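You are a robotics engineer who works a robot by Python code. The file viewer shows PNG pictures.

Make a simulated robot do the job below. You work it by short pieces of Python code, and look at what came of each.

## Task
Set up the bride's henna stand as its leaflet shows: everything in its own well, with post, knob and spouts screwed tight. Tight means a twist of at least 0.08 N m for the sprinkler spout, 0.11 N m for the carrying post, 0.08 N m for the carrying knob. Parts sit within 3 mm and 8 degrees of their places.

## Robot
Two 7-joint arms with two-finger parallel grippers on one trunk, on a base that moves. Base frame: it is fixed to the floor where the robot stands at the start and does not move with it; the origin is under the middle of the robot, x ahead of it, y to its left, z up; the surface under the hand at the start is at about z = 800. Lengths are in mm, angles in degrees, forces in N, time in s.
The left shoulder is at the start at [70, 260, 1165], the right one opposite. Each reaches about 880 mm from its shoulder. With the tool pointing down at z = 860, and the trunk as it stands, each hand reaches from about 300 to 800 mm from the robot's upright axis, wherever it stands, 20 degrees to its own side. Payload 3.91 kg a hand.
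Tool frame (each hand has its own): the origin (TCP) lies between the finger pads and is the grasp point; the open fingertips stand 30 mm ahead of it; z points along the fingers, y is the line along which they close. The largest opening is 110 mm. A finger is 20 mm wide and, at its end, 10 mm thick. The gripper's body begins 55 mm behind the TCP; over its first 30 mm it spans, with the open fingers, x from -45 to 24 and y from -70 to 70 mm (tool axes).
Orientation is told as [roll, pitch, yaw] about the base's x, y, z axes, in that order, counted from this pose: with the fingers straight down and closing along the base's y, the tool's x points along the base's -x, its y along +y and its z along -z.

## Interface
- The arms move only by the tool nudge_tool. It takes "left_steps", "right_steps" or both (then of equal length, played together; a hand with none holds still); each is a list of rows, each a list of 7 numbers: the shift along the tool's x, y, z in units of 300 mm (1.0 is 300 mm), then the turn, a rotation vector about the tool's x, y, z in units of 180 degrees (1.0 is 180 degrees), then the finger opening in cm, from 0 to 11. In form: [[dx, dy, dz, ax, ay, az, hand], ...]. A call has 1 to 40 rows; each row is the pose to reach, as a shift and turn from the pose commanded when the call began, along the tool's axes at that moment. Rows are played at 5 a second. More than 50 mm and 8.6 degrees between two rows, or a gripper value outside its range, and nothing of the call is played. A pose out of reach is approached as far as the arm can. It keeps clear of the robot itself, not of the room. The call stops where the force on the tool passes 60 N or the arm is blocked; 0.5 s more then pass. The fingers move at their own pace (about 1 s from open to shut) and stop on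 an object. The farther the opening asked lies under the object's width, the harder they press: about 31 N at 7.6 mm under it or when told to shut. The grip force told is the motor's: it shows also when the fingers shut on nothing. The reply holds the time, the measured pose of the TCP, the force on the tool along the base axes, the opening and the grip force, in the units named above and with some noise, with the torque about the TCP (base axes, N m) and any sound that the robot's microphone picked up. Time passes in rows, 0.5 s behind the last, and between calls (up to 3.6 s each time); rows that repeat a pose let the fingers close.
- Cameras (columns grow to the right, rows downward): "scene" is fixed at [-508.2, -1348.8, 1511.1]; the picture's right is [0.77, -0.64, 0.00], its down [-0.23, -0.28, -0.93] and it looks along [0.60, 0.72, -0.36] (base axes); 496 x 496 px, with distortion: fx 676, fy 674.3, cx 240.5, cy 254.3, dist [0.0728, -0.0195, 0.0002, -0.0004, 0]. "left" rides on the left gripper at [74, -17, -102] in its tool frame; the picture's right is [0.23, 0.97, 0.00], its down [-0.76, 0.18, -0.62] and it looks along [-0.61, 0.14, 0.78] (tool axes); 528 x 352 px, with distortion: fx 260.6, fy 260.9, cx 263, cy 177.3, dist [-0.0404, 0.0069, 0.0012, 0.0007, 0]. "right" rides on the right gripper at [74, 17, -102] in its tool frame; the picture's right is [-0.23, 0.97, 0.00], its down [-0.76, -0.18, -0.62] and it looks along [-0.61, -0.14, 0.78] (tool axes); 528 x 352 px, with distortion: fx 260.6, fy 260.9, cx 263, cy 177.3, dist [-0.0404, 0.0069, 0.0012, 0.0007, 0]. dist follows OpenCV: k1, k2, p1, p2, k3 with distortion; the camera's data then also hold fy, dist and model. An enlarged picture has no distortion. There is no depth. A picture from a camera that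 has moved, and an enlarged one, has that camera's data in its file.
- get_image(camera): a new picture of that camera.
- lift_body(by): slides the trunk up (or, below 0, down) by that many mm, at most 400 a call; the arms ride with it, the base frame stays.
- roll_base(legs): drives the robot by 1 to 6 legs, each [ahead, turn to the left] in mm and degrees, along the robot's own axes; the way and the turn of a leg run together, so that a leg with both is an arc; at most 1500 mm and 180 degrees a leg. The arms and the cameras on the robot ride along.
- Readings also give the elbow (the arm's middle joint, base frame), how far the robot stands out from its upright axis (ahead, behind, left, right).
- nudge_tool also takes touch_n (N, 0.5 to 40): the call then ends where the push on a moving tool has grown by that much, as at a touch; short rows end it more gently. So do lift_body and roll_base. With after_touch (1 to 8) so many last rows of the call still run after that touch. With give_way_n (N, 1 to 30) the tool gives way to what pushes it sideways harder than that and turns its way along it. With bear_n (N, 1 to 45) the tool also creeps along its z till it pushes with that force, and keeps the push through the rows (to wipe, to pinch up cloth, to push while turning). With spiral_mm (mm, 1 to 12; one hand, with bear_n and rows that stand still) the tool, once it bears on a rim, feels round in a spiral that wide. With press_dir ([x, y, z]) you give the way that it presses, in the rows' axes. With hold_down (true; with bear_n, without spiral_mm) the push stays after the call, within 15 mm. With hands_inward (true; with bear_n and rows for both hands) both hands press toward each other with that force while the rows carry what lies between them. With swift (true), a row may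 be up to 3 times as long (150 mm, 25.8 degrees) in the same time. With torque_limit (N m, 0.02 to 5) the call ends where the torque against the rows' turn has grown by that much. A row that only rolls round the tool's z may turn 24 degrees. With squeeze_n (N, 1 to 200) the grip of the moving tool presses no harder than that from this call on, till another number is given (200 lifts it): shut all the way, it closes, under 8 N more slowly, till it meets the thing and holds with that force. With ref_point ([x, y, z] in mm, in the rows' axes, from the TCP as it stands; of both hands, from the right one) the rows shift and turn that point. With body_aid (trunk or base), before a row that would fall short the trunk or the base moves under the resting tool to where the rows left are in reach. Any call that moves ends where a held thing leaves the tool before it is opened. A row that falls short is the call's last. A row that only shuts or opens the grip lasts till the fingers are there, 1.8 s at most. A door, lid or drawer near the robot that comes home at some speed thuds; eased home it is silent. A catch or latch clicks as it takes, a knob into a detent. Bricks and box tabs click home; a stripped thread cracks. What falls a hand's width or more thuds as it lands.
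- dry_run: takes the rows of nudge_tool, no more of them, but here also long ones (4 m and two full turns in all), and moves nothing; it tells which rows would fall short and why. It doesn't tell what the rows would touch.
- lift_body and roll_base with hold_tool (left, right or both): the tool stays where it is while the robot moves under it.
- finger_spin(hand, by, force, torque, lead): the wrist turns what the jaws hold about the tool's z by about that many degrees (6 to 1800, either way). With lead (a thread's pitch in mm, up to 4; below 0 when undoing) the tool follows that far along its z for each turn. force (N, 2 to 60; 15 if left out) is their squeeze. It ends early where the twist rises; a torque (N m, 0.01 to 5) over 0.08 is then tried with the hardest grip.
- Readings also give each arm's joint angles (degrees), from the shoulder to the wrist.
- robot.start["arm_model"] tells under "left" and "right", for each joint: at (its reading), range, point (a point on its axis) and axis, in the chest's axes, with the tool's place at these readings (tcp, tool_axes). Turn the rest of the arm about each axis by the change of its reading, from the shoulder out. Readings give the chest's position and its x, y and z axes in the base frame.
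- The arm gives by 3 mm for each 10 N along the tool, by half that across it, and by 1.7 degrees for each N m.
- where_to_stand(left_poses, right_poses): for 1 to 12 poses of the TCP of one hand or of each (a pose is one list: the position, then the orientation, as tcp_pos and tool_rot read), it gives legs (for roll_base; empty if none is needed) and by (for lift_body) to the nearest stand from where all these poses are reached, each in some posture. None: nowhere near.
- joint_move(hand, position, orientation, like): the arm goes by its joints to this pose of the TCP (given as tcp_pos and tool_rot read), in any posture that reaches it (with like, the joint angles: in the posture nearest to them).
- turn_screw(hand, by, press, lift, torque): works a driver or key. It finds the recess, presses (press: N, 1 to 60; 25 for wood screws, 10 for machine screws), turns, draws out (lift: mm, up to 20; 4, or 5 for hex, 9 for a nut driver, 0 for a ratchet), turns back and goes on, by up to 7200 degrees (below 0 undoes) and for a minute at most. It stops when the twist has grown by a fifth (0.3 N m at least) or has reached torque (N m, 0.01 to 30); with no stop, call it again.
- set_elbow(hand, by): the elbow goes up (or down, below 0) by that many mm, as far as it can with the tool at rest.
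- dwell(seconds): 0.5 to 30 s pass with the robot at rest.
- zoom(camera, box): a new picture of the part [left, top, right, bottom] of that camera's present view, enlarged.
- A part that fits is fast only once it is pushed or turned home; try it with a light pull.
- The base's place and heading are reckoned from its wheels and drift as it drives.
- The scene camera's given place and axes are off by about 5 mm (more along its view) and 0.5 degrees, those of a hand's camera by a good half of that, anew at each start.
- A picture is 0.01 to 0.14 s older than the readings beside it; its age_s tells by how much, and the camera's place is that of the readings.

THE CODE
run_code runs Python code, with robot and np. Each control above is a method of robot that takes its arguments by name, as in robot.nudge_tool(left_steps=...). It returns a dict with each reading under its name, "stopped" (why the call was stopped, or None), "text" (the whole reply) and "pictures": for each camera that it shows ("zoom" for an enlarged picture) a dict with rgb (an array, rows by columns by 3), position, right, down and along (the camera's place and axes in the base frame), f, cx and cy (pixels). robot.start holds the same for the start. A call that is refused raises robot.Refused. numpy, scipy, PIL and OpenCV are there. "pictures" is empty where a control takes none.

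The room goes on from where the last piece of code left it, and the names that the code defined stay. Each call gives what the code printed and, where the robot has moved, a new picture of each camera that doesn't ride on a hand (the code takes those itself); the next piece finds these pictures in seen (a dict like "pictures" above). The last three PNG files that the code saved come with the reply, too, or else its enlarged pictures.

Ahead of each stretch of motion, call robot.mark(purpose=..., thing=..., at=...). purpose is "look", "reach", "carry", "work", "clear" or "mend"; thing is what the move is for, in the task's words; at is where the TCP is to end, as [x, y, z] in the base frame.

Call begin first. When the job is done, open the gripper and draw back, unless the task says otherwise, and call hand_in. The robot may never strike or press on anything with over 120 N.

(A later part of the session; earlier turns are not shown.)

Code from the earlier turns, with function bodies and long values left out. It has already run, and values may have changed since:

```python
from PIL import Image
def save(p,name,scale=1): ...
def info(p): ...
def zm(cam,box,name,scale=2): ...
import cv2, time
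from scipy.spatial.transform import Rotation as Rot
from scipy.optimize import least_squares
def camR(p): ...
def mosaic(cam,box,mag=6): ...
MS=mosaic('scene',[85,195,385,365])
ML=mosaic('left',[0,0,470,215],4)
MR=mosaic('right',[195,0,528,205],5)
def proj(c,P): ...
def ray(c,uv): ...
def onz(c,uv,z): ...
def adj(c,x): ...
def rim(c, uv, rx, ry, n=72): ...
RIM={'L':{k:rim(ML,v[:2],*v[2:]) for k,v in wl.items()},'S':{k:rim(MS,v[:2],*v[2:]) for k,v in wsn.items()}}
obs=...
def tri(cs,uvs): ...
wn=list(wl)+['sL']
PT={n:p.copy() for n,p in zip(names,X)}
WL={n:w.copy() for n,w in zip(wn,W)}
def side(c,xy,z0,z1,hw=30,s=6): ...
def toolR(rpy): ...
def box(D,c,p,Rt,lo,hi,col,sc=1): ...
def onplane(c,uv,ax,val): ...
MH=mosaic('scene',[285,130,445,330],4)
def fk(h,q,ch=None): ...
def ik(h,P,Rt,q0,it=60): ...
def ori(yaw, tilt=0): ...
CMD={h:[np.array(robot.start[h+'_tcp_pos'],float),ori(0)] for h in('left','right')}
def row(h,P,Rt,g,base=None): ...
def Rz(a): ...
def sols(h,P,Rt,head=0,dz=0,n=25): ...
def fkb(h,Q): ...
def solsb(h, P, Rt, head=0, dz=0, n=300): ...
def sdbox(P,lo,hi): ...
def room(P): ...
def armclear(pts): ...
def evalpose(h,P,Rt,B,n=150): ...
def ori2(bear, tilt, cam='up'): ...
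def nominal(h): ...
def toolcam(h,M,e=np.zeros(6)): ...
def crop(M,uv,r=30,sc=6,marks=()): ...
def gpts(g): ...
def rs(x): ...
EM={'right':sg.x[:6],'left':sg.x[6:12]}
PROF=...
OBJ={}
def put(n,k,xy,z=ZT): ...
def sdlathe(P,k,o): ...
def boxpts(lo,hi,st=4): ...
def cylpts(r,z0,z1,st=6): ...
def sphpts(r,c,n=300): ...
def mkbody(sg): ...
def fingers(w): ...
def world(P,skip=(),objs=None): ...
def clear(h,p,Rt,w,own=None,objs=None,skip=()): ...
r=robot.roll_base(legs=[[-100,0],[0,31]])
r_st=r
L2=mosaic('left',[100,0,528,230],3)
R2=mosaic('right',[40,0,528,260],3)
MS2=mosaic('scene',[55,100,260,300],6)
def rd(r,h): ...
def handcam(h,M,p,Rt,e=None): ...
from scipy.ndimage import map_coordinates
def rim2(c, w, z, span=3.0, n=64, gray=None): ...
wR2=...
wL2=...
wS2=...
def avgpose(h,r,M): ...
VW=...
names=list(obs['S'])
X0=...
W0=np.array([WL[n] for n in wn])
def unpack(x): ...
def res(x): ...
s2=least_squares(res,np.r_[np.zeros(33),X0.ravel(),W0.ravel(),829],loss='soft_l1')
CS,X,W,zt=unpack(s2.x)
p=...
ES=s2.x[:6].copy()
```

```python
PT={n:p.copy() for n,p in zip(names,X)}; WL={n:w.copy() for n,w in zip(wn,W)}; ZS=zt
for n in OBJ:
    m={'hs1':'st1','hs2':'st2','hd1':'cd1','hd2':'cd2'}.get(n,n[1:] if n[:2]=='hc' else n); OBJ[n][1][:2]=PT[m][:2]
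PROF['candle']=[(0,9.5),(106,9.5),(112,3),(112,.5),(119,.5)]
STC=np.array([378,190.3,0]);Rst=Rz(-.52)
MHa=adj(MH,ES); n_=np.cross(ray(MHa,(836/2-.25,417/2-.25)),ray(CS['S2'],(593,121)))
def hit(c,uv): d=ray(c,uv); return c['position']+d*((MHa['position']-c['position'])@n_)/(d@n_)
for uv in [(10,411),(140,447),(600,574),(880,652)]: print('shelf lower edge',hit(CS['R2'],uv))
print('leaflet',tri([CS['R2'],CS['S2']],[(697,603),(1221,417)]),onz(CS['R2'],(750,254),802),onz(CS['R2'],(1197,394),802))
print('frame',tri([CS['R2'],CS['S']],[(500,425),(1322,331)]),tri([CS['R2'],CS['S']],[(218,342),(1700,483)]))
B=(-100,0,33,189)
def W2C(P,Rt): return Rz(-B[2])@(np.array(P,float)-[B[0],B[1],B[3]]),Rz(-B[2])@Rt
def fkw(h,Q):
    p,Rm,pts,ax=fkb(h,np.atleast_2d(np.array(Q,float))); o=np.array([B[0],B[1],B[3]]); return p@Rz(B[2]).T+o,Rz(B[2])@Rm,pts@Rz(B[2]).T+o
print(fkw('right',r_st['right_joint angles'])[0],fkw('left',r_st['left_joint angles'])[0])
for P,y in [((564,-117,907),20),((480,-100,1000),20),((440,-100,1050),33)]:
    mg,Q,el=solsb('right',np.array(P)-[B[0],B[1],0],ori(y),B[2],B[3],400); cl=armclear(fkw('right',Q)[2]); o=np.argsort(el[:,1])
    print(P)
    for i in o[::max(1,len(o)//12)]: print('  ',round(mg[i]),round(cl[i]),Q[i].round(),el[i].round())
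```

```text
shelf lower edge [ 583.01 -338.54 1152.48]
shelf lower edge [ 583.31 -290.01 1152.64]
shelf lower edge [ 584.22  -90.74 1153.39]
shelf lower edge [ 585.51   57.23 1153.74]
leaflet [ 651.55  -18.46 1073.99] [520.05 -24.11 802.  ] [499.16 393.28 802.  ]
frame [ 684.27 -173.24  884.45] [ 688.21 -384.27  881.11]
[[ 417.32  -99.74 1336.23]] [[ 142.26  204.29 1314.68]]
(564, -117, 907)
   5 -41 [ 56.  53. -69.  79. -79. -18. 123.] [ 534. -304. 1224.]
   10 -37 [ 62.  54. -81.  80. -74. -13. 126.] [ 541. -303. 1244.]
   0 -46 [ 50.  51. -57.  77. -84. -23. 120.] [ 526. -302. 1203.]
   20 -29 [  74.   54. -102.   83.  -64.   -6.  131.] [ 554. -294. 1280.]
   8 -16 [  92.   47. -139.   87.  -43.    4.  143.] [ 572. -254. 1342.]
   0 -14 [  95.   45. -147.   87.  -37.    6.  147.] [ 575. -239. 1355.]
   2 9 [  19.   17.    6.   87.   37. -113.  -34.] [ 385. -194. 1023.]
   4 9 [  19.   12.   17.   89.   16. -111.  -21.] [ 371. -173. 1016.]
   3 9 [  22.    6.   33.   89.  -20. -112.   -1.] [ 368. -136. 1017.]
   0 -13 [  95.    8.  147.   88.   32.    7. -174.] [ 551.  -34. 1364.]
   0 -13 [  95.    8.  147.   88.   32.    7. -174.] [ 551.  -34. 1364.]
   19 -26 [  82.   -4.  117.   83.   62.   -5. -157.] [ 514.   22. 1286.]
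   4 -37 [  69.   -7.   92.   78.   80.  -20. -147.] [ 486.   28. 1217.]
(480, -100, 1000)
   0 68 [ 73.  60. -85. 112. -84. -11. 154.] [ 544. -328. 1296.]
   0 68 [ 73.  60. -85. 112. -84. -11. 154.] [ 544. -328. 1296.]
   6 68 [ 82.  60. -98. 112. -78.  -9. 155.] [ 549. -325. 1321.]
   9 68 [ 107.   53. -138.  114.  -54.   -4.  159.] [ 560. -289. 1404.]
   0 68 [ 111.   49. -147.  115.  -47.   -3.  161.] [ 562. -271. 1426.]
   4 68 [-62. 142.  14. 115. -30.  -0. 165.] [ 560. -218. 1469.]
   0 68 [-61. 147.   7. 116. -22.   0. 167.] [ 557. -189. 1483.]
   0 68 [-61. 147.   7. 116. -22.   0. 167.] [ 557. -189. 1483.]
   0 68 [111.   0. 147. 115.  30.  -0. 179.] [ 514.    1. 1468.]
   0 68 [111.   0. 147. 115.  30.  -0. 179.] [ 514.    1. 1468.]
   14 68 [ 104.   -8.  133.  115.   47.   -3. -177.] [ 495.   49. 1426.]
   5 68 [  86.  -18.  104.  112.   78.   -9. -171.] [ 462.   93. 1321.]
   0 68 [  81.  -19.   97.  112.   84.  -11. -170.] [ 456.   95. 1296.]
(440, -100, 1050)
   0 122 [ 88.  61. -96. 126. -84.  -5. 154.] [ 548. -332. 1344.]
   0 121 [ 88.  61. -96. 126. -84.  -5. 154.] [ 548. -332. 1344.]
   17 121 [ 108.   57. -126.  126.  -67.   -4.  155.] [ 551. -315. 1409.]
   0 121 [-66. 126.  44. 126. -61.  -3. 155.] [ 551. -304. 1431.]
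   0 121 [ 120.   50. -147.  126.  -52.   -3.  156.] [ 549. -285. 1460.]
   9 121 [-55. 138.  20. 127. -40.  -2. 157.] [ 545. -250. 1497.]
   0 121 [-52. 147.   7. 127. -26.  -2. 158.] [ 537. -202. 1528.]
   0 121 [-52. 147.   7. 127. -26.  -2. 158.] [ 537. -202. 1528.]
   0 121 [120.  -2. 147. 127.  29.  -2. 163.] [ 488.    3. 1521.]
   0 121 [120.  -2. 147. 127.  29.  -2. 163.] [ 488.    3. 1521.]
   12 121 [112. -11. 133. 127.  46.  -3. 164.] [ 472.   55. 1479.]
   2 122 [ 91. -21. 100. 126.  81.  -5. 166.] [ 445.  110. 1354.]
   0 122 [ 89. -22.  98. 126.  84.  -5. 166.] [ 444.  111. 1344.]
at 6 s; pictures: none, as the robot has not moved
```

```python
def room(P):
    Q=P@Rz(-.4)
    d={'shelf':sdbox(Q,(584,-505,1152),(745,400,1176)),
       'upleaf':sdbox((Q-[598,0,1172])@Rot.from_euler('y',10,degrees=True).as_matrix(),(0,-470,0),(100,400,310)),
       'panel':sdbox(Q,(708,-490,800),(730,-75,1152)),
       'frame':sdbox(Q,(682,-400,875),(710,-165,1115)),
       'leaflet':sdbox((P-[519,-24,802])@(Rz(2.9)@Rot.from_euler('y',26,degrees=True).as_matrix()),(0,-2,0),(8,422,305)),
       'table':sdbox(Q,(260,-497,700),(730,400,801)),
       'iron':sdbox(P,(230,-900,700),(1200,-560,900))}
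    return d
def family(h,P,Rt,dz=None,n=500,k=14):
    dz=B[3] if dz is None else dz
    mg,Q,el=solsb(h,np.array(P,float)-[B[0],B[1],0],Rt,B[2],dz,n)
    if not len(Q): print('  none');return
    pts=fkw(h,Q)[2]+[0,0,dz-B[3]]; cl=armclear(pts)
    sh=pts[0,1];wr=pts[0,5];u=(wr-sh)/np.linalg.norm(wr-sh);a=np.cross(u,[0,0,1]);a/=np.linalg.norm(a);b=np.cross(a,u)
    ang=np.degrees(np.arctan2((pts[:,3]-sh)@a,(pts[:,3]-sh)@b))%360; seen_=set()
    for i in np.argsort(ang):
        key=(int(ang[i]//15),Q[i,1]>90)
        if key in seen_: continue
        seen_.add(key); print('  sw',round(ang[i]),'mg',round(mg[i]),'cl',round(cl[i]),Q[i].round().astype(int),pts[i,3].round().astype(int))
for dz in (189,262):
  for nm,P,y in [('post',(564,-117,907),0),('knob',(585,-187,852),0),('sp2',(614,-363,845),0),('stud',(368,190,935),90),('knobtop',(368,190,1020),90)]:
    print(dz,nm); family('right',P,ori(y),dz)
```

```text
4] [ 413 -325 1196]
  sw 90 mg 5 cl -15 [ 36  50 -37  62 -79 -30 116] [ 396 -319 1162]
  sw 175 mg 0 cl 48 [  28   18   48   59  -84 -100   67] [ 331 -193 1054]
  sw 180 mg 14 cl 48 [  25   17   11   66   70 -101  -55] [ 315 -183 1042]
  sw 259 mg 0 cl -6 [  54    4   75   59   84  -40 -113] [ 389  -59 1140]
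  sw 272 mg 6 cl -17 [  60    4   88   62   78  -28 -119] [ 402  -48 1167]
  sw 285 mg 13 cl -25 [  66    4  102   65   71  -18 -126] [ 417  -44 1197]
  sw 302 mg 24 cl -30 [  74    7  119   69   60   -6 -136] [ 438  -51 1239]
  sw 316 mg 14 cl -29 [  80   12  133   72   48    2 -145] [ 453  -68 1273]
189 sp2
  sw 16 mg 0 cl -27 [  77   59 -147   56  -24   25  140] [ 438 -338 1284]
  sw 30 mg 32 cl -31 [  65   63 -115   51  -44   18  121] [ 422 -356 1258]
  sw 45 mg 24 cl -31 [ 49  62 -78  43 -60   5 103] [ 408 -361 1226]
  sw 60 mg 15 cl -25 [ 39  58 -46  35 -69 -12  88] [ 398 -357 1200]
  sw 76 mg 12 cl -14 [ 33  55 -21  32 -72 -29  76] [ 389 -354 1181]
  sw 92 mg 12 cl 2 [ 29  52  -1  31 -72 -43  68] [ 379 -352 1164]
  sw 109 mg 13 cl 17 [ 26  48  15  33 -71 -56  60] [ 369 -347 1146]
  sw 121 mg 15 cl 17 [ 24  45  25  35 -69 -64  54] [ 362 -342 1133]
  sw 139 mg 20 cl 17 [ 23  41  38  39 -64 -75  45] [ 351 -329 1112]
  sw 150 mg 25 cl 17 [ 22  38  44  43 -59 -81  37] [ 343 -317 1098]
  sw 166 mg 27 cl 18 [ 22  32  51  51 -43 -88  18] [ 330 -291 1074]
  sw 180 mg 23 cl 18 [ 22  26  47  58   1 -92 -21] [ 322 -258 1057]
  sw 196 mg 28 cl 18 [ 29  26  42  49  47 -87 -61] [ 354 -237 1078]
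  sw 210 mg 25 cl 18 [ 35  27  45  43  59 -80 -77] [ 376 -227 1098]
  sw 226 mg 18 cl 18 [ 40  27  52  38  66 -72 -87] [ 394 -222 1119]
  sw 247 mg 13 cl 6 [ 46  28  63  33  71 -59 -97] [ 411 -220 1142]
  sw 255 mg 12 cl 2 [  48   29   68   32   72  -53 -101] [ 418 -221 1151]
  sw 274 mg 12 cl -16 [  53   30   83   31   72  -38 -110] [ 429 -225 1170]
  sw 292 mg 13 cl -28 [  58   32  100   33   71  -20 -121] [ 438 -230 1190]
  sw 302 mg 16 cl -30 [  62   33  112   36   68   -9 -129] [ 444 -231 1203]
  sw 317 mg 15 cl -32 [  69   36  132   44   58    8 -145] [ 454 -235 1231]
189 stud
  sw 27 mg 0 cl 170 [ 100   -3 -147   94  -32    6  128] [ 396   55 1394]
  sw 30 mg 3 cl 162 [  99   -1 -144   94  -36    6  126] [ 402   48 1387]
  sw 46 mg 19 cl 130 [  91    6 -128   92  -52    0  118] [ 427   13 1344]
  sw 61 mg 17 cl 113 [  83   11 -112   89  -67   -7  111] [ 436  -12 1297]
  sw 75 mg 5 cl 101 [ 74  13 -96  87 -79 -15 106] [ 432  -29 1249]
189 knobtop
  sw 23 mg 0 cl 172 [ 113   -3 -147  102  -30   12  133] [ 381   45 1476]
  sw 32 mg 9 cl 172 [ 109    2 -138  101  -41   10  129] [ 404   25 1454]
  sw 46 mg 23 cl 139 [ 101    8 -124  100  -57    6  123] [ 430   -1 1411]
  sw 62 mg 11 cl 114 [  91   13 -107   97  -73   -1  117] [ 445  -21 1355]
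262 post
  sw 26 mg 0 cl -24 [  84   40 -147   77  -29    7  166] [ 474 -212 1371]
  sw 30 mg 5 cl -25 [  82   42 -142   76  -33    6  163] [ 472 -222 1364]
  sw 45 mg 28 cl -33 [  73   47 -119   74  -47    0  152] [ 460 -255 1333]
  sw 61 mg 24 cl -43 [ 61  49 -93  71 -60  -9 142] [ 442 -276 1294]
  sw 75 mg 15 cl -50 [ 50  48 -70  68 -69 -19 134] [ 424 -284 1259]
  sw 91 mg 7 cl -56 [ 40  45 -46  64 -77 -31 126] [ 403 -281 1223]
  sw 105 mg 0 cl -54 [ 34  40 -27  62 -84 -43 119] [ 385 -270 1194]
  sw 172 mg 0 cl 10 [ 27  14  38  61 -84 -97  77] [ 316 -168 1116]
  sw 180 mg 17 cl 10 [ 18   8  24  79  -1 -98   8] [ 256 -159 1082]
  sw 254 mg 0 cl -45 [  50   -4   67   61   84  -43 -103] [ 350  -17 1193]
  sw 257 mg 1 cl -45 [  51   -5   69   62   83  -41 -104] [ 353  -14 1197]
  sw 270 mg 7 cl -46 [  57   -5   84   65   77  -30 -111] [ 366   -1 1225]
  sw 291 mg 19 cl -43 [  67   -4  106   69   65  -15 -122] [ 393    7 1274]
  sw 302 mg 21 cl -39 [  73   -2  118   71   58   -8 -128] [ 408    2 1300]
  sw 329 mg 0 cl -26 [  84    8  147   76   34    6 -147] [ 446  -39 1363]
262 knob
  sw 19 mg 0 cl -19 [  73   42 -147   62  -22   14  159] [ 460 -232 1319]
  sw 33 mg 22 cl -23 [  66   46 -125   59  -36    9  145] [ 448 -259 1298]
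  sw 53 mg 31 cl -28 [ 53  49 -90  53 -53  -3 127] [ 426 -282 1262]
  sw 63 mg 25 cl -28 [ 46  48 -73  51 -59 -11 118] [ 414 -287 1242]
  sw 75 mg 20 cl -24 [ 39  46 -54  48 -64 -20 109] [ 400 -288 1222]
  sw 90 mg 17 cl -13 [ 33  43 -34  46 -67 -33  99] [ 385 -285 1200]
  sw 106 mg 16 cl 2 [ 29  38 -15  45 -68 -46  89] [ 368 -279 1178]
  sw 121 mg 17 cl 16 [ 25  34   0  46 -67 -57  80] [ 352 -270 1159]
  sw 135 mg 20 cl 30 [ 23  30  13  48 -64 -66  70] [ 337 -258 1142]
  sw 151 mg 28 cl 47 [ 21  25  24  52 -56 -76  56] [ 317 -240 1122]
  sw 165 mg 32 cl 48 [ 20  19  32  58 -41 -83  37] [ 297 -217 1105]
  sw 180 mg 29 cl 48 [ 20  13  32  63   1 -86  -1] [ 278 -182 1093]
  sw 195 mg 32 cl 48 [ 25  10  31  58  41 -83 -39] [ 298 -148 1105]
  sw 211 mg 27 cl 45 [ 32   8  37  51  57 -75 -60] [ 321 -124 1125]
  sw 225 mg 20 cl 29 [ 37   7  47  48  64 -66 -72] [ 340 -108 1142]
  sw 242 mg 16 cl 13 [ 42   7  60  45  68 -54 -84] [ 359  -95 1163]
  sw 261 mg 16 cl -6 [ 49   6  76  45  68 -40 -95] [ 378  -86 1187]
  sw 287 mg 21 cl -25 [  58    8  102   48   63  -19 -113] [ 405  -81 1225]
  sw 301 mg 28 cl -29 [  63   10  119   52   56   -7 -124] [ 422  -84 1251]
  sw 316 mg 11 cl -27 [  69   14  136   56   46    3 -137] [ 439  -96 1279]
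262 sp2
  sw 1 mg 21 cl -20 [  50   49 -113   23  -37   31  119] [ 413 -292 1245]
  sw 18 mg 0 cl 5 [ 38  44   8   2 -40 -45  27] [ 405 -301 1236]
  sw 31 mg 3 cl 8 [ 36  44   9   5 -42 -46  29] [ 399 -305 1230]
  sw 48 mg 7 cl 11 [ 34  44  12   9 -43 -48  30] [ 393 -308 1223]
  sw 62 mg 9 cl 14 [ 33  44  14  11 -43 -50  30] [ 388 -310 1218]
  sw 75 mg 11 cl 17 [ 31  43  16  13 -43 -52  29] [ 384 -312 1213]
  sw 95 mg 15 cl 17 [ 29  42  20  17 -42 -55  28] [ 376 -314 1204]
  sw 105 mg 16 cl 17 [ 28  42  23  18 -41 -57  26] [ 372 -314 1199]
  sw 121 mg 20 cl 17 [ 26  40  28  22 -39 -60  23] [ 364 -313 1190]
  sw 137 mg 24 cl 18 [ 25  38  33  26 -35 -65  18] [ 355 -308 1178]
  sw 151 mg 29 cl 18 [ 24  35  38  31 -28 -69  10] [ 346 -299 1165]
  sw 167 mg 33 cl 18 [ 23  32  43  35 -15 -73  -4] [ 339 -283 1152]
  sw 180 mg 35 cl 18 [ 25  29  46  37   1 -75 -20] [ 341 -265 1147]
  sw 196 mg 33 cl 18 [ 29  28  49  35  18 -73 -38] [ 353 -249 1154]
  sw 210 mg 28 cl 18 [ 33  28  52  30  29 -69 -50] [ 368 -243 1166]
  sw 226 mg 24 cl 18 [ 36  29  55  26  35 -64 -58] [ 381 -242 1180]
  sw 240 mg 20 cl 15 [ 38  30  58  22  39 -60 -63] [ 389 -244 1191]
  sw 264 mg 15 cl 5 [ 41  32  61  17  42 -55 -67] [ 398 -251 1204]
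  sw 281 mg 4 cl -11 [  47   41 -110    6  -42   38  112] [ 403 -254 1212]
  sw 293 mg 6 cl -13 [  47   42 -109    8  -42   37  111] [ 405 -259 1216]
  sw 301 mg 7 cl -15 [  47   43 -109    9  -43   36  111] [ 406 -262 1219]
  sw 316 mg 10 cl -17 [  48   44 -108   12  -43   34  111] [ 408 -268 1224]
  sw 331 mg 13 cl -18 [  48   45 -108   15  -42   32  112] [ 409 -274 1229]
  sw 348 mg 17 cl -20 [  49   47 -109   19  -41   31  115] [ 411 -283 1236]
262 stud
  sw 30 mg 0 cl 171 [  89   -3 -147   84  -33    4  123] [ 395   57 1394]
  sw 48 mg 19 cl 143 [  81    5 -128   81  -50   -3  111] [ 416   17 1352]
  sw 60 mg 23 cl 133 [  75    9 -115   79  -61  -10  104] [ 419   -6 1318]
  sw 75 mg 12 cl 130 [ 67  11 -98  76 -72 -19  97] [ 413  -27 1276]
  sw 90 mg 2 cl 128 [ 59  11 -81  73 -82 -30  90] [ 396  -40 1236]
  sw 163 mg 0 cl 171 [  31   -1  -53   72   84 -114  -91] [ 258  -39 1113]
  sw 165 mg 3 cl 171 [  29   -1  -50   74   78 -112  -87] [ 251  -43 1107]
  sw 180 mg 11 cl 171 [  17   -7  -20   86   -1 -104  -35] [ 187  -59 1079]
  sw 195 mg 3 cl 153 [  23  -18   13   74  -79 -112   16] [ 184    7 1108]
262 knobtop
  sw 27 mg 0 cl 172 [ 102   -3 -147   95  -32    7  129] [ 395   54 1479]
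  sw 31 mg 4 cl 172 [ 100   -1 -143   95  -37    6  127] [ 404   44 1469]
  sw 48 mg 22 cl 141 [  92    7 -125   93  -55    0  118] [ 430    8 1421]
  sw 63 mg 14 cl 124 [  83   12 -108   90  -70   -7  111] [ 438  -17 1369]
  sw 76 mg 3 cl 120 [ 75  13 -95  88 -81 -14 107] [ 434  -29 1328]
at 6 s; pictures: none, as the robot has not moved
```

```python
def fam(h,P,Rt,dz=None,n=300,base=None):
    dz=B[3] if dz is None else dz; bx,by,hd=B[:3] if base is None else base
    mg,Q,el=solsb(h,np.array(P,float)-[bx,by,0],Rt,hd,dz,n)
    if not len(Q): return None
    pts=fkb(h,Q)[2]@Rz(hd).T+[bx,by,dz]; cl=armclear(pts); mg=np.minimum(mg,172-abs(Q[:,6]))
    sh=pts[0,1];wr=pts[0,5];u=(wr-sh)/np.linalg.norm(wr-sh);a=np.cross(u,[0,0,1]);a/=np.linalg.norm(a);b=np.cross(a,u)
    ang=np.degrees(np.arctan2((pts[:,3]-sh)@a*(1 if h=='right' else -1),(pts[:,3]-sh)@b))%360
    return ang,mg,cl,Q,pts
def best(h,P,Rt,dz=None,lo=140,hi=220,base=None):
    f=fam(h,P,Rt,dz,base=base)
    if f is None: return 'none'
    ang,mg,cl,Q,pts=f; k=np.where((ang>lo)&(ang<hi))[0]
    if not len(k): return 'none'
    i=k[mg[k].argmax()]; return f'sw {ang[i]:.0f} mg {mg[i]:.0f} cl {cl[i]:.0f} {Q[i].round().astype(int)} {pts[i,3].round().astype(int)}'
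for nm,P,y,t in [('stud',(368,190,950),50,0),('knobtop',(368,190,1003),50,0),('knobtop',(368,190,1015),50,-12),('knobdeep',(368,190,952),50,0),('sL',(429,282,927),50,0),('sLh',(429,282,948),50,0),('sR',(427,98,927),40,0),('sRh',(427,98,948),40,0),('mid',(480,-40,960),20,0),('mid',(480,-200,960),0,0),('mid',(480,-200,1020),0,0),
   ('kL',(356,244,862),-10,-45),('kR',(356,132,862),20,-45),('cL',(358,304,897),10,-40),('f5',(306,301,862),20,-45),('f4',(306,257,862),0,-45),('f0',(305,81,862),0,-45),('st2',(362,-408,861),0,-45),('c6',(375,-311,856),0,-45),('c3',(392,-174,856),-7,-45),('c3up',(392,-174,1000),-7,-45)]:
    print(nm,P,'\n   262',best('right',P,ori(y,t),262,100,260),'\n   220',best('right',P,ori(y,t),220,100,260))
for dz in (189,220,262):
  for P,b,t in [((408,98,865),178,73),((410,285,865),170,73),((414,294,865),145,73)]:
    print(dz,P,b,best('left',P,ori2(b,t),dz,0,360))
```

```text
stud (368, 190, 950) 
   262 sw 180 mg 8 cl 170 [  18   -7  -20   88    0 -107    4] [ 189  -57 1080] 
   220 sw 179 mg 1 cl 170 [  20   -6  -22   94    4 -114    2] [ 199  -52 1042]
knobtop (368, 190, 1003) 
   262 none 
   220 none
knobtop (368, 190, 1015) 
   262 sw 179 mg 7 cl 196 [  15   -5  -21  104   -1 -108    5] [ 181  -74 1073] 
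   220 none
knobdeep (368, 190, 952) 
   262 sw 181 mg 8 cl 169 [  18   -7  -19   88   -3 -107    6] [ 187  -55 1080] 
   220 sw 180 mg 1 cl 169 [  19   -7  -20   94    1 -114    4] [ 196  -50 1042]
sL (429, 282, 927) 
   262 sw 117 mg 16 cl 70 [ 53  -7 -33  28 -62 -65  70] [ 327   46 1223] 
   220 sw 146 mg 14 cl 69 [ 49  -9 -15  39 -70 -84  70] [ 315   41 1164]
sLh (429, 282, 948) 
   262 sw 128 mg 16 cl 65 [ 52  -7 -27  33 -68 -72  72] [ 327   42 1219] 
   220 sw 159 mg 11 cl 70 [ 48 -12  -6  43 -73 -94  68] [ 303   47 1159]
sR (427, 98, 927) 
   262 sw 180 mg 10 cl 113 [  14   -2   -7   91    0 -105    0] [ 193 -101 1068] 
   220 sw 181 mg 3 cl 113 [  15   -3   -5   97   -4 -112    2] [ 196  -91 1029]
sRh (427, 98, 948) 
   262 sw 182 mg 7 cl 110 [  14   -3   -5   94   -6 -108    3] [ 192  -94 1070] 
   220 none
mid (480, -40, 960) 
   262 sw 181 mg 3 cl 56 [  11    2   14  100   -3 -112    2] [ 198 -139 1063] 
   220 none
mid (480, -200, 960) 
   262 sw 180 mg 2 cl 55 [   7    5   36  105    0 -113   -3] [ 183 -184 1057] 
   220 none
mid (480, -200, 1020) 
   262 none 
   220 none
kL (356, 244, 862) 
   262 sw 124 mg 20 cl 151 [ 38  -3 -88  58  -1 -90 121] [ 265  -10 1131] 
   220 sw 130 mg 19 cl 136 [ 38  -4 -95  62  46 -96  81] [ 263   -8 1089]
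kR (356, 132, 862) 
   262 sw 105 mg 34 cl 145 [  39   20 -113   89   47  -77   77] [ 340 -146 1136] 
   220 sw 182 mg 23 cl 150 [ -2   1 -43  97  61 -47  -6] [ 100 -162 1007]
cL (358, 304, 897) 
   262 sw 124 mg 21 cl 195 [ 41  -2 -83  64  -5 -81 106] [ 284   -7 1144] 
   220 sw 128 mg 23 cl 195 [ 41   0 -79  73  -4 -88 101] [ 294  -17 1103]
f5 (306, 301, 862) 
   262 sw 122 mg 20 cl 164 [ 38  -3 -99  63  18 -76  92] [ 260  -12 1127] 
   220 sw 117 mg 22 cl 164 [ 42  -1 -98  74   7 -83 101] [ 291  -15 1102]
f4 (306, 257, 862) 
   262 sw 122 mg 19 cl 167 [ 37  -4 -96  64   3 -90 118] [ 259  -11 1127] 
   220 sw 126 mg 18 cl 150 [  39   -5 -104   68   48  -97   79] [ 259   -5 1089]
f0 (305, 81, 862) 
   262 sw 108 mg 15 cl 167 [  38   19 -108   96   -2 -100  136] [ 338 -142 1134] 
   220 sw 109 mg 10 cl 166 [  41   21 -108  104    4 -105  129] [ 353 -147 1104]
st2 (362, -408, 861) 
   262 sw 114 mg 28 cl 131 [-38   6  47  96 -26 -19  29] [ -45 -351 1121] 
   220 sw 118 mg 27 cl 131 [-39   4  53 104 -33 -24  32] [ -54 -345 1081]
c6 (375, -311, 856) 
   262 sw 118 mg 28 cl 142 [-38   8  26 103  -5 -27  29] [ -41 -348 1118] 
   220 sw 123 mg 27 cl 142 [-39   5  33 112 -13 -33  29] [ -56 -336 1077]
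c3 (392, -174, 856) 
   262 sw 142 mg 40 cl 141 [-26  17 -15 104  44 -42  23] [  45 -336 1086] 
   220 sw 139 mg 31 cl 141 [-26  20 -18 113  52 -48  17] [  55 -352 1050]
c3up (392, -174, 1000) 
   262 sw 184 mg 10 cl 274 [-22 -12  13 134  42 -59 -25] [ -29 -180 1071] 
   220 sw 106 mg 3 cl 194 [-19  48  -9 141 -49 -95 125] [ 204 -443 1133]
189 (408, 98, 865) 178 sw 142 mg 14 cl 76 [  28   -9  -96   59   41  -24 -140] [  10  277 1029]
189 (410, 285, 865) 170 sw 114 mg 36 cl 76 [  39   13  -91   68   23  -10 -128] [ -16  431 1062]
189 (414, 294, 865) 145 sw 99 mg 36 cl 72 [  47   13  -93   55    5   21 -127] [  15  452 1097]
220 (408, 98, 865) 178 sw 145 mg 11 cl 76 [  26  -12  -96   49   40  -18 -137] [   9  253 1058]
220 (410, 285, 865) 170 sw 117 mg 33 cl 76 [  36   10  -89   59   23   -4 -129] [ -15  406 1081]
220 (414, 294, 865) 145 sw 104 mg 32 cl 72 [  43    9  -88   44    1   28 -133] [  20  421 1111]
262 (408, 98, 865) 178 sw 176 mg 3 cl 76 [  19  -20  -75   31   33    4 -148] [   3  192 1103]
262 (410, 285, 865) 170 sw 125 mg 27 cl 76 [  32    4  -84   44   22    7 -131] [  -7  363 1109]
262 (414, 294, 865) 145 none
at 6 s; pictures: none, as the robot has not moved
```

```python
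def tcp_of(G,Rt,zg): return np.array(G,float)-zg*Rt[:,2]
def worst(P,Rt,h='right',dz=None):
    f=fam(h,P,Rt,dz)
    if f is None: return 'none'
    ang,mg,cl,Q,pts=f; out=[]
    for a in range(30,200,20):
        k=np.where((abs(ang-a)<10)&(Q[:,1]<100))[0]
        if len(k): i=k[mg[k].argmax()]; out.append(f'{a}:{mg[i]:.0f}/{cl[k].min():.0f}')
    return ' '.join(out)
for nm,G,y,t in [('post',(564,-117,890),180,28),('post',(564,-117,890),200,28),('knob',(585,-187,829),180,25),('sprB',(553,-315,853),180,20),('sp2',(614,-363,819),180,25),('k2',(629,-283,843),180,45),('cd1',(636,-105,877),178,35),
  ('stud',(368,190,925),200,28),('stud',(368,190,925),120,28),('stud',(368,190,925),260,28),('knobtop',(368,190,1000),220,25),('knobtop',(368,190,1000),140,25),('b',(430,190,850),180,0),('sL',(429,282,905),240,25),('sL',(429,282,905),150,25),('sR',(427,98,857),220,20),('kL',(370,242,847),160,45),('kR',(369,138,847),205,45),('cL',(371,304,881),190,35),('f5',(319,301,846),200,35),('f4',(319,257,846),188,35),('f0',(317,81,846),188,35),('c6',(389,-311,841),180,35),('c6up',(389,-311,980),180,35),('c3',(406,-174,841),173,35),('c3up',(406,-174,980),173,35),('st1',(382,-365,846),180,45),('st2',(377,-408,846),170,45),('k1',(558,-416,843),170,45),('bowl',(446,-330,844),180,0),('sp1',(480,-393,819),180,0),('mid',(300,-100,900),185,35),('mid',(430,-100,985),185,35),('mid',(430,-100,985),185,0)]:
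    print(nm,y,t,worst(tcp_of(G,ori(y,t),20),ori(y,t)))
P1=np.array([430,-120,1050.]);R1=ori(180,28)
ang,mg,cl,Q,pts=fam('right',P1,R1); k=np.where((ang>50)&(ang<120)&(Q[:,1]<100))[0]; i=k[mg[k].argmax()]; q1=Q[i]; print(q1,ang[i],mg[i])
q0=np.array(r_st['right_joint angles']); p,Rm,pts=fkw('right',q0+np.linspace(0,1,11)[:,None]*(q1-q0)); print(np.c_[p,pts[:,3],armclear(pts)].round())
RL=ori(125,74); PL=np.array([160,510,1060])-RL@np.array([74,-17,-102]); print(PL,worst(PL,RL,'left'))
```

```text
post 180 28 30:7/51 50:36/47 70:33/44 90:23/43 110:12/43 130:3/48 150:3/80 170:29/88
post 200 28 30:0/51 50:39/51 70:40/51 90:38/51 110:25/53 130:14/57 150:4/66 190:18/87
knob 180 25 30:13/41 50:50/44 70:49/51 90:39/58 110:34/68 130:31/86 150:36/110 170:38/110 190:0/110
sprB 180 20 30:15/57 50:49/57 70:46/59 90:33/62 110:21/68 130:11/78 150:2/95 170:2/95 190:27/86
sp2 180 25 30:37/48 50:63/53 70:56/56 90:46/62 110:37/77 130:33/98 150:33/105 170:17/105 190:29/105
k2 180 45 30:21/83 50:55/97 70:55/118 90:55/134 110:53/142 130:48/142 150:29/138 170:13/133 190:0/127
cd1 178 35 30:9/18 50:39/16 70:44/17 90:40/22 110:43/34 130:47/59 150:44/75 170:-0/75 190:21/75
stud 200 28 30:12/168 50:17/132 70:3/121 110:6/150 130:13/167 150:13/135 170:13/135 190:6/156
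stud 120 28 30:7/208
stud 260 28 30:1/109 50:18/85 70:34/71 90:35/68 110:12/112 130:3/129 170:1/139 190:14/144
knobtop 220 25 30:15/153 50:23/111 70:10/101 130:1/180 150:4/146 170:4/138 190:4/153
knobtop 140 25 30:11/201 50:2/193
b 180 0 30:11/113 50:27/97 70:20/79 90:8/65 170:13/132 190:13/99
sL 240 25 30:8/141 50:29/113 70:36/95 90:31/92 110:22/103 130:15/102 150:17/108 170:19/125 190:11/159
sL 150 25 30:4/178 50:2/158 70:0/141 130:10/129 150:12/140 170:10/193 190:2/193
sR 220 20 30:4/90 50:28/75 70:34/68 90:24/74 110:11/116 170:25/132 190:19/144
kL 160 45 110:4/149 130:10/115 150:5/113
kR 205 45 30:4/148 90:29/109 150:-1/129 170:4/131 190:13/148
cL 190 35 30:3/204 50:9/199 70:9/190 90:3/191 110:10/200 130:23/180 150:22/171 170:6/178 190:0/204
f5 200 35 30:0/176 50:8/176 70:12/176 90:12/176 110:21/176 130:25/157 150:22/156 170:8/169 190:1/176
f4 188 35 30:0/178 50:6/178 70:2/178 130:19/149
f0 188 35 30:0/178 90:13/129 110:15/138 130:15/144 150:13/129
c6 180 35 30:25/164 50:25/164 70:14/164 90:19/164 110:25/164 130:25/164 150:24/164 170:16/164 190:4/163
c6up 180 35 30:2/226 70:2/265 90:2/215 150:1/208 170:2/183 190:3/153
c3 173 35 30:20/75 50:23/94 70:23/145 90:12/148 110:17/148 130:12/148 150:-2/151 170:4/153 190:9/155
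c3up 173 35 none
st1 180 45 30:25/147 50:8/147 70:7/147 90:13/147 110:22/147 130:18/147 150:17/147 170:14/147
st2 170 45 30:21/142 50:5/147 70:8/147 90:15/147 110:21/147 130:22/147 150:18/147 170:14/147 190:7/147
k1 170 45 30:52/143 50:52/142 70:29/139 90:31/135 110:38/132 130:41/131 150:28/131 170:10/130 190:4/123
bowl 180 0 30:32/74 50:42/71 70:23/69 90:7/68 150:1/119 170:6/119 190:6/119
sp1 180 0 30:47/57 50:43/54 70:25/54 90:11/56 170:13/111 190:13/111
mid 185 35 50:2/74 70:4/77 90:4/135 110:4/171 130:4/162 150:3/178
mid 185 35 70:2/97 90:3/121 110:3/178 130:3/167 150:3/168 170:3/176 190:3/187
mid 185 0 50:19/103 70:12/103
Traceback (most recent call last):
  File "code29", line 15, in <module>
    ang,mg,cl,Q,pts=fam('right',P1,R1); k=np.where((ang>50)&(ang<120)&(Q[:,1]<100))[0]; i=k[mg[k].argmax()]; q1=Q[i]; print(q1,ang[i],mg[i])
                                                                                            ~~~~~~~~~~~~^^
ValueError: attempt to get argmax of an empty sequence
at 6 s; pictures: none, as the robot has not moved
```

```python
LST=[('post',(564,-117,890),195,28),('knob',(585,-187,829),180,25),('sp2',(614,-363,819),180,25),('k2',(629,-283,843),180,45),
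  ('stud',(368,190,925),230,28),('studV',(368,190,920),180,0),('knobtop',(368,190,1000),240,25),('knobV',(368,190,985),180,0),('sLV',(429,282,905),180,0),('sRV',(427,98,905),180,0),('kL',(370,242,847),165,40),('kL',(370,242,870),165,40),('kR',(369,138,847),205,40),('kR',(369,138,900),205,40),('cL',(371,304,900),200,30),('f5',(319,301,865),210,30),('f4',(319,257,865),190,30),('f2',(318,169,865),190,30),('f0',(317,81,865),190,30),('f0',(317,81,865),230,30),('c6',(389,-311,841),180,30),('c3',(406,-174,860),173,30),('c3up',(406,-174,980),173,30),('c3up',(406,-174,980),230,30),('st1',(382,-365,846),180,40),('mid',(340,-150,865),185,30),('mid',(340,-50,870),200,30),('mid',(340,-50,870),230,30),('mid',(470,-100,870),190,40),('mid',(430,0,880),200,40)]
for nm,G,y,t in LST:
    print(nm,G,y,t,'\n    225',worst(tcp_of(G,ori(y,t),20),ori(y,t),dz=225),'\n    262',worst(tcp_of(G,ori(y,t),20),ori(y,t),dz=262))
```

```text
post (564, -117, 890) 195 28 
    225 30:6/52 50:39/52 70:44/53 90:44/55 110:35/60 130:27/72 150:28/89 170:33/89 190:17/89 
    262 30:8/53 50:40/54 70:50/56 90:50/60 110:45/69 130:41/88 150:43/89 170:19/89 190:16/89
knob (585, -187, 829) 180 25 
    225 30:15/41 50:53/46 70:54/54 90:48/62 110:43/75 130:44/97 150:48/110 170:23/110 190:15/110 
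    262 30:22/44 50:57/49 70:59/58 90:53/69 110:52/81 130:53/102 150:43/110 170:14/110 190:9/110
sp2 (614, -363, 819) 180 25 
    225 30:41/48 50:66/55 70:59/58 90:50/65 110:44/77 130:41/95 150:31/105 170:8/105 190:14/105 
    262 30:51/52 50:59/57 70:58/59 90:55/66 110:49/79 130:35/102 150:19/105 170:2/105 190:26/105
k2 (629, -283, 843) 180 45 
    225 30:27/80 50:62/98 70:62/121 90:62/136 110:56/142 130:42/142 150:26/142 170:7/138 190:12/136 
    262 30:33/81 50:67/101 70:70/122 90:68/137 110:60/142 130:43/142 150:22/142 170:-4/142 190:14/142
stud (368, 190, 925) 230 28 
    225 30:0/146 50:22/106 70:33/90 90:25/89 110:14/113 130:4/168 170:24/169 190:3/179 
    262 30:3/140 50:18/116 70:38/107 90:36/104 110:29/123 130:28/173 150:36/185 170:32/199 190:13/217
studV (368, 190, 920) 180 0 
    225 30:11/147 50:26/122 70:20/112 90:3/111 170:3/170 190:3/170 
    262 30:2/166 50:24/133 70:22/128 90:7/126 170:10/170 190:10/151
knobtop (368, 190, 1000) 240 25 
    225 30:6/141 50:26/104 70:29/91 90:12/88 150:8/190 170:11/169 190:4/182 
    262 30:4/143 50:25/106 70:32/98 90:20/99 110:3/106 150:6/214 170:18/205 190:10/213
knobV (368, 190, 985) 180 0 
    225 30:14/152 50:25/120 70:16/113 
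    262 30:13/154 50:25/127 70:18/122 90:0/123
sLV (429, 282, 905) 180 0 
    225 30:15/113 50:16/86 70:9/67 90:8/60 110:8/58 130:14/66 150:15/68 170:12/99 190:10/113 
    262 30:12/78 50:12/74 70:14/69 90:15/68 110:16/68 130:16/72 150:14/89 170:13/112 190:8/113
sRV (427, 98, 905) 180 0 
    225 30:7/104 50:27/89 70:18/80 90:4/72 170:4/114 190:4/114 
    262 30:10/102 50:28/91 70:22/76 90:8/63 150:1/114 170:11/114 190:11/114
kL (370, 242, 847) 165 40 
    225 50:4/160 70:3/160 90:8/160 110:16/160 130:19/146 150:15/141 170:9/144 
    262 30:0/160 50:4/160 70:8/160 90:12/160 110:17/160 130:19/160 150:16/157 170:10/158 190:4/160
kL (370, 242, 870) 165 40 
    225 30:0/183 50:2/183 110:5/183 130:15/151 150:13/150 
    262 50:4/183 70:6/183 90:12/183 110:16/183 130:21/175 150:17/169 170:10/171 190:4/182
kR (369, 138, 847) 205 40 
    225 30:5/148 50:20/119 70:35/111 90:38/112 110:38/144 130:35/142 150:17/145 170:-1/157 190:11/159 
    262 30:1/159 50:16/131 70:28/121 90:40/122 110:44/150 130:45/152 150:29/153 170:10/159 190:3/159
kR (369, 138, 900) 205 40 
    225 30:7/160 50:3/121 110:29/139 150:0/164 170:10/164 190:17/201 
    262 30:4/169 50:18/131 70:22/117 90:35/117 110:36/131 130:27/188 150:9/193 170:3/200 190:14/212
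cL (371, 304, 900) 200 30 
    225 30:7/225 50:14/187 70:17/171 90:14/170 110:18/178 130:24/200 150:24/204 170:14/205 190:3/219 
    262 30:5/233 50:13/207 70:18/185 90:22/183 110:24/186 130:24/205 150:24/216 170:17/216 190:-1/227
f5 (319, 301, 865) 210 30 
    225 30:4/200 50:12/196 70:17/179 90:22/177 110:25/185 130:26/200 150:26/185 170:11/190 190:4/200 
    262 30:2/200 50:12/200 70:18/192 90:22/191 110:25/194 130:25/200 150:25/195 170:18/196 190:2/200
f4 (319, 257, 865) 190 30 
    225 30:2/202 50:11/202 70:9/194 90:3/194 110:2/202 130:24/199 150:24/181 170:2/191 
    262 30:0/202 50:9/202 70:14/202 90:16/202 110:23/202 130:26/202 150:26/192 170:17/197 190:5/202
f2 (318, 169, 865) 190 30 
    225 30:0/202 50:12/164 70:2/160 130:20/167 150:19/175 
    262 30:3/202 50:14/179 70:11/167 90:2/168 110:5/202 130:27/185 150:14/185 170:-4/202 190:7/202
f0 (317, 81, 865) 190 30 
    225 30:6/162 50:4/146 90:0/148 110:20/153 130:20/180 150:19/163 
    262 30:4/174 50:10/147 70:3/142 110:26/180 130:26/192 190:9/202
f0 (317, 81, 865) 230 30 
    225 50:10/86 70:27/82 90:27/91 110:27/141 130:27/189 150:27/184 170:16/185 190:14/187 
    262 50:6/103 70:28/98 90:34/109 110:34/164 130:34/198 150:31/194 170:13/194 190:9/196
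c6 (389, -311, 841) 180 30 
    225 30:31/174 50:31/174 70:20/174 90:21/174 110:29/174 130:31/174 150:26/174 170:15/174 190:9/169 
    262 30:38/174 50:38/174 70:24/174 90:25/174 110:30/174 130:32/174 150:20/174 170:7/174 190:3/171
c3 (406, -174, 860) 173 30 
    225 30:17/89 50:25/109 70:25/149 90:24/193 110:24/189 130:25/180 150:15/178 170:1/178 190:9/182 
    262 30:17/100 50:31/125 70:31/163 90:31/193 110:31/193 130:32/190 150:25/188 170:2/188 190:6/190
c3up (406, -174, 980) 173 30 
    225 50:4/125 70:4/141 90:5/188 110:5/190 130:5/190 150:5/229 170:5/233 190:5/233 
    262 30:2/90 70:10/157 90:10/197 110:10/227 130:10/221 150:10/233 170:10/233 190:10/233
c3up (406, -174, 980) 230 30 
    225 50:11/186 70:11/186 90:11/186 110:10/186 
    262 50:17/188 70:17/189 90:17/189 110:17/189 190:1/196
st1 (382, -365, 846) 180 40 
    225 30:34/158 50:14/158 70:13/158 90:19/158 110:28/158 130:25/158 150:19/158 170:9/158 190:0/158 
    262 30:38/158 50:22/158 70:17/158 90:21/158 110:26/158 130:19/158 150:2/158 170:-2/158 190:-5/158
mid (340, -150, 865) 185 30 
    225 30:15/83 70:2/199 90:7/199 110:18/188 130:13/199 150:4/199 170:-5/199 190:0/199 
    262 30:0/120 50:24/123 70:26/173 90:26/199 110:26/199 130:18/199 150:14/199 170:2/199 190:0/199
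mid (340, -50, 870) 200 30 
    225 30:4/90 50:20/83 70:20/90 90:20/136 110:14/193 130:8/196 150:-1/200 170:10/203 190:16/204 
    262 30:0/99 50:11/98 70:27/104 90:27/143 110:27/203 130:27/204 150:15/204 170:-1/204 190:10/204
mid (340, -50, 870) 230 30 
    225 50:20/96 70:20/121 90:20/186 110:21/187 130:21/188 150:21/203 170:17/198 190:0/197 
    262 50:23/108 70:27/134 90:27/191 110:27/203 130:28/203 150:22/203 170:15/203 190:5/195
mid (470, -100, 870) 190 40 
    225 30:0/93 50:26/95 70:31/118 90:31/172 110:31/176 130:31/171 150:20/167 170:5/167 190:3/167 
    262 30:2/101 50:25/104 70:38/131 90:38/182 110:38/182 130:38/179 150:19/176 170:6/176 190:6/176
mid (430, 0, 880) 200 40 
    225 30:3/84 50:14/84 70:29/84 90:30/121 110:30/176 130:30/172 150:12/171 170:1/174 190:11/178 
    262 50:11/94 70:35/99 90:37/124 110:37/185 130:36/181 150:17/181 170:1/183 190:8/186
at 6 s; pictures: none, as the robot has not moved
```

```python
B=(-100,0,33,254)
def pick_q(h,P,Rt,lo,hi):
    ang,mg,cl,Q,pts=fam(h,P,Rt,n=600); k=np.where((ang>lo)&(ang<hi)&(Q[:,1]<100))[0]; i=k[mg[k].argmax()]; return Q[i],ang[i],mg[i]
for P1,R1 in [(np.array([480,-115,1020.]),ori(195,28)),(np.array([460,-115,1070.]),ori(195,15))]:
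    q1,a,m=pick_q('right',P1,R1,50,100); print(q1,a,m)
    q0=np.array(r_st['right_joint angles']); p,Rm,pts=fkw('right',q0+np.linspace(0,1,11)[:,None]*(q1-q0)); print(np.c_[p,pts[:,3],armclear(pts),Rm[:,2,2]*100].round())
for yaw,t,cam in [(125,74,[160,510,1060]),(135,72,[130,480,1070])]:
    RL=ori(yaw,t); PL=np.array(cam)-RL@np.array([74,-17,-102]); print(PL,worst(PL,RL,'left'))
```

```text
[ 49.96  66.86 -76.46 124.1  -63.69 -51.29 -28.56] 71.91441992200929 19.904709884796517
[[ 417. -100. 1401.  291. -319. 1717.  212. -100.]
 [ 456. -147. 1384.  286. -372. 1689.  186.  -99.]
 [ 484. -192. 1355.  284. -418. 1652.  163.  -97.]
 [ 502. -228. 1314.  285. -453. 1607.  147.  -95.]
 [ 512. -251. 1265.  290. -478. 1558.  136.  -94.]
 [ 515. -259. 1211.  300. -490. 1507.  128.  -94.]
 [ 512. -250. 1157.  314. -491. 1456.  124.  -93.]
 [ 506. -228. 1109.  333. -480. 1410.  124.  -93.]
 [ 497. -196. 1068.  354. -457. 1369.  120.  -92.]
 [ 488. -157. 1039.  377. -425. 1336.  125.  -91.]
 [ 480. -115. 1020.  400. -386. 1312.  125.  -88.]]
[  90.31   63.92 -113.61  128.33  -68.29  -28.85  -11.05] 59.3345757331058 15.669256366792581
[[ 417. -100. 1401.  291. -319. 1717.  212. -100.]
 [ 448. -165. 1389.  272. -385. 1689.  192.  -99.]
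 [ 464. -219. 1357.  260. -439. 1647.  173.  -98.]
 [ 469. -253. 1309.  257. -478. 1594.  161.  -97.]
 [ 467. -263. 1252.  265. -501. 1538.  151.  -96.]
 [ 462. -250. 1196.  283. -506. 1484.  142.  -95.]
 [ 454. -222. 1147.  310. -496. 1438.  136.  -95.]
 [ 447. -187. 1109.  343. -471. 1405.  134.  -96.]
 [ 442. -153. 1083.  378. -436. 1389.  133.  -97.]
 [ 445. -128. 1070.  412. -394. 1390.  133.  -98.]
 [ 460. -115. 1070.  439. -350. 1409.  127.  -97.]]
[190.61 436.64 960.75] 50:26/286 70:39/286 90:17/286 110:1/286
[170.4  415.55 968.1 ] 50:25/299 70:38/299 90:29/299 110:14/299 130:-0/299
at 6 s; pictures: none, as the robot has not moved
```

```python
P1=np.array([480,-115,1020.]);R1=ori(195,28); q1,a,m=pick_q('right',P1,R1,55,100)
robot.mark(purpose='reach',thing='carrying post',at=[556,-119,908])
r=robot.lift_body(by=65)
r=robot.joint_move(hand='right',position=P1.tolist(),orientation=[0,28,-165],like=q1.tolist()); print(r['text'])
CMD['right']=[P1.copy(),R1.copy()]
```

```text
t: 10.3
left_tcp_pos: [142.8, 204.8, 1380.4]
left_tool_rot: [-0.1, 0.0, 33.1]
left_wrist_force: [-0.6, -0.3, -0.9]
left_moment: [-0.01, 0.0, -0.01]
left_grip_width: 109.9
left_grip_force: 0.2
left_joint angles: [123.0, 6.9, -73.8, 126.9, -83.7, 37.6, -143.0]
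left_elbow: [73.9, 442.2, 1631.7]
right_tcp_pos: [516.5, -254.7, 1174.8]
right_tool_rot: [-21.0, -4.2, 103.2]
right_wrist_force: [-3.6, -1.0, 1.7]
right_moment: [0.04, -0.18, -0.03]
right_grip_width: 109.8
right_grip_force: 0.0
right_joint angles: [22.0, 99.3, -30.4, 124.8, -61.8, -10.9, 50.1]
right_elbow: [311.3, -491.9, 1470.3]
trunk travel left (down, up): [-928.0, 12.0]
robot x, y, heading: [-102.9, -0.7, 33.0]
stands out: [467.0, 284.0, 354.0, 709.0]
chest position: [-101.6, -0.1, 1418.3]
chest axes: [[0.8394, 0.5436, 0.0004], [-0.5436, 0.8394, -0.0002], [-0.0004, 0.0, 1.0]]
stops so far: 1, the hardest at 93 N
stopped (right hand): the force on the tool passed its limit at 93 N (the readings are from after the stop); the commanded pose is now the measured one
at 10 s; hardest force stop 93 N; pictures: scene
```

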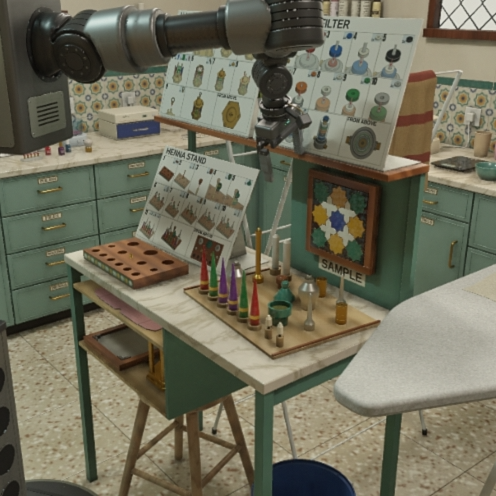

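```python
r_hit=r
p,Rt=rd(r,'right'); print('clearance now',clear('right',p,Rt,110))
print({k:round(float(v),1) for k,v in world(fingers(110)@Rt.T+p).items() if v<60})
a=robot.zoom(camera='scene',box=[230,80,330,180])['pictures']['zoom']; save(a,'a.png',2)
now=robot.get_image(camera='scene')['pictures']['scene']['rgb']; old=r_st['pictures']['scene']['rgb'] if r_st['pictures'] else robot.start['pictures']['scene']['rgb']
d=np.abs(now.astype(int)-old).max(2); Image.fromarray(np.clip(d*4,0,255).astype(np.uint8)).resize((992,992)).save('b.png')
save(robot.get_image(camera='right')['pictures']['right'],'c.png',2)
```

```text
clearance now (-6.0, 'shelf')
{'shelf': -6.0, 'upleaf': 8.5}
at 10 s; pictures: a.png, b.png, c.png
```

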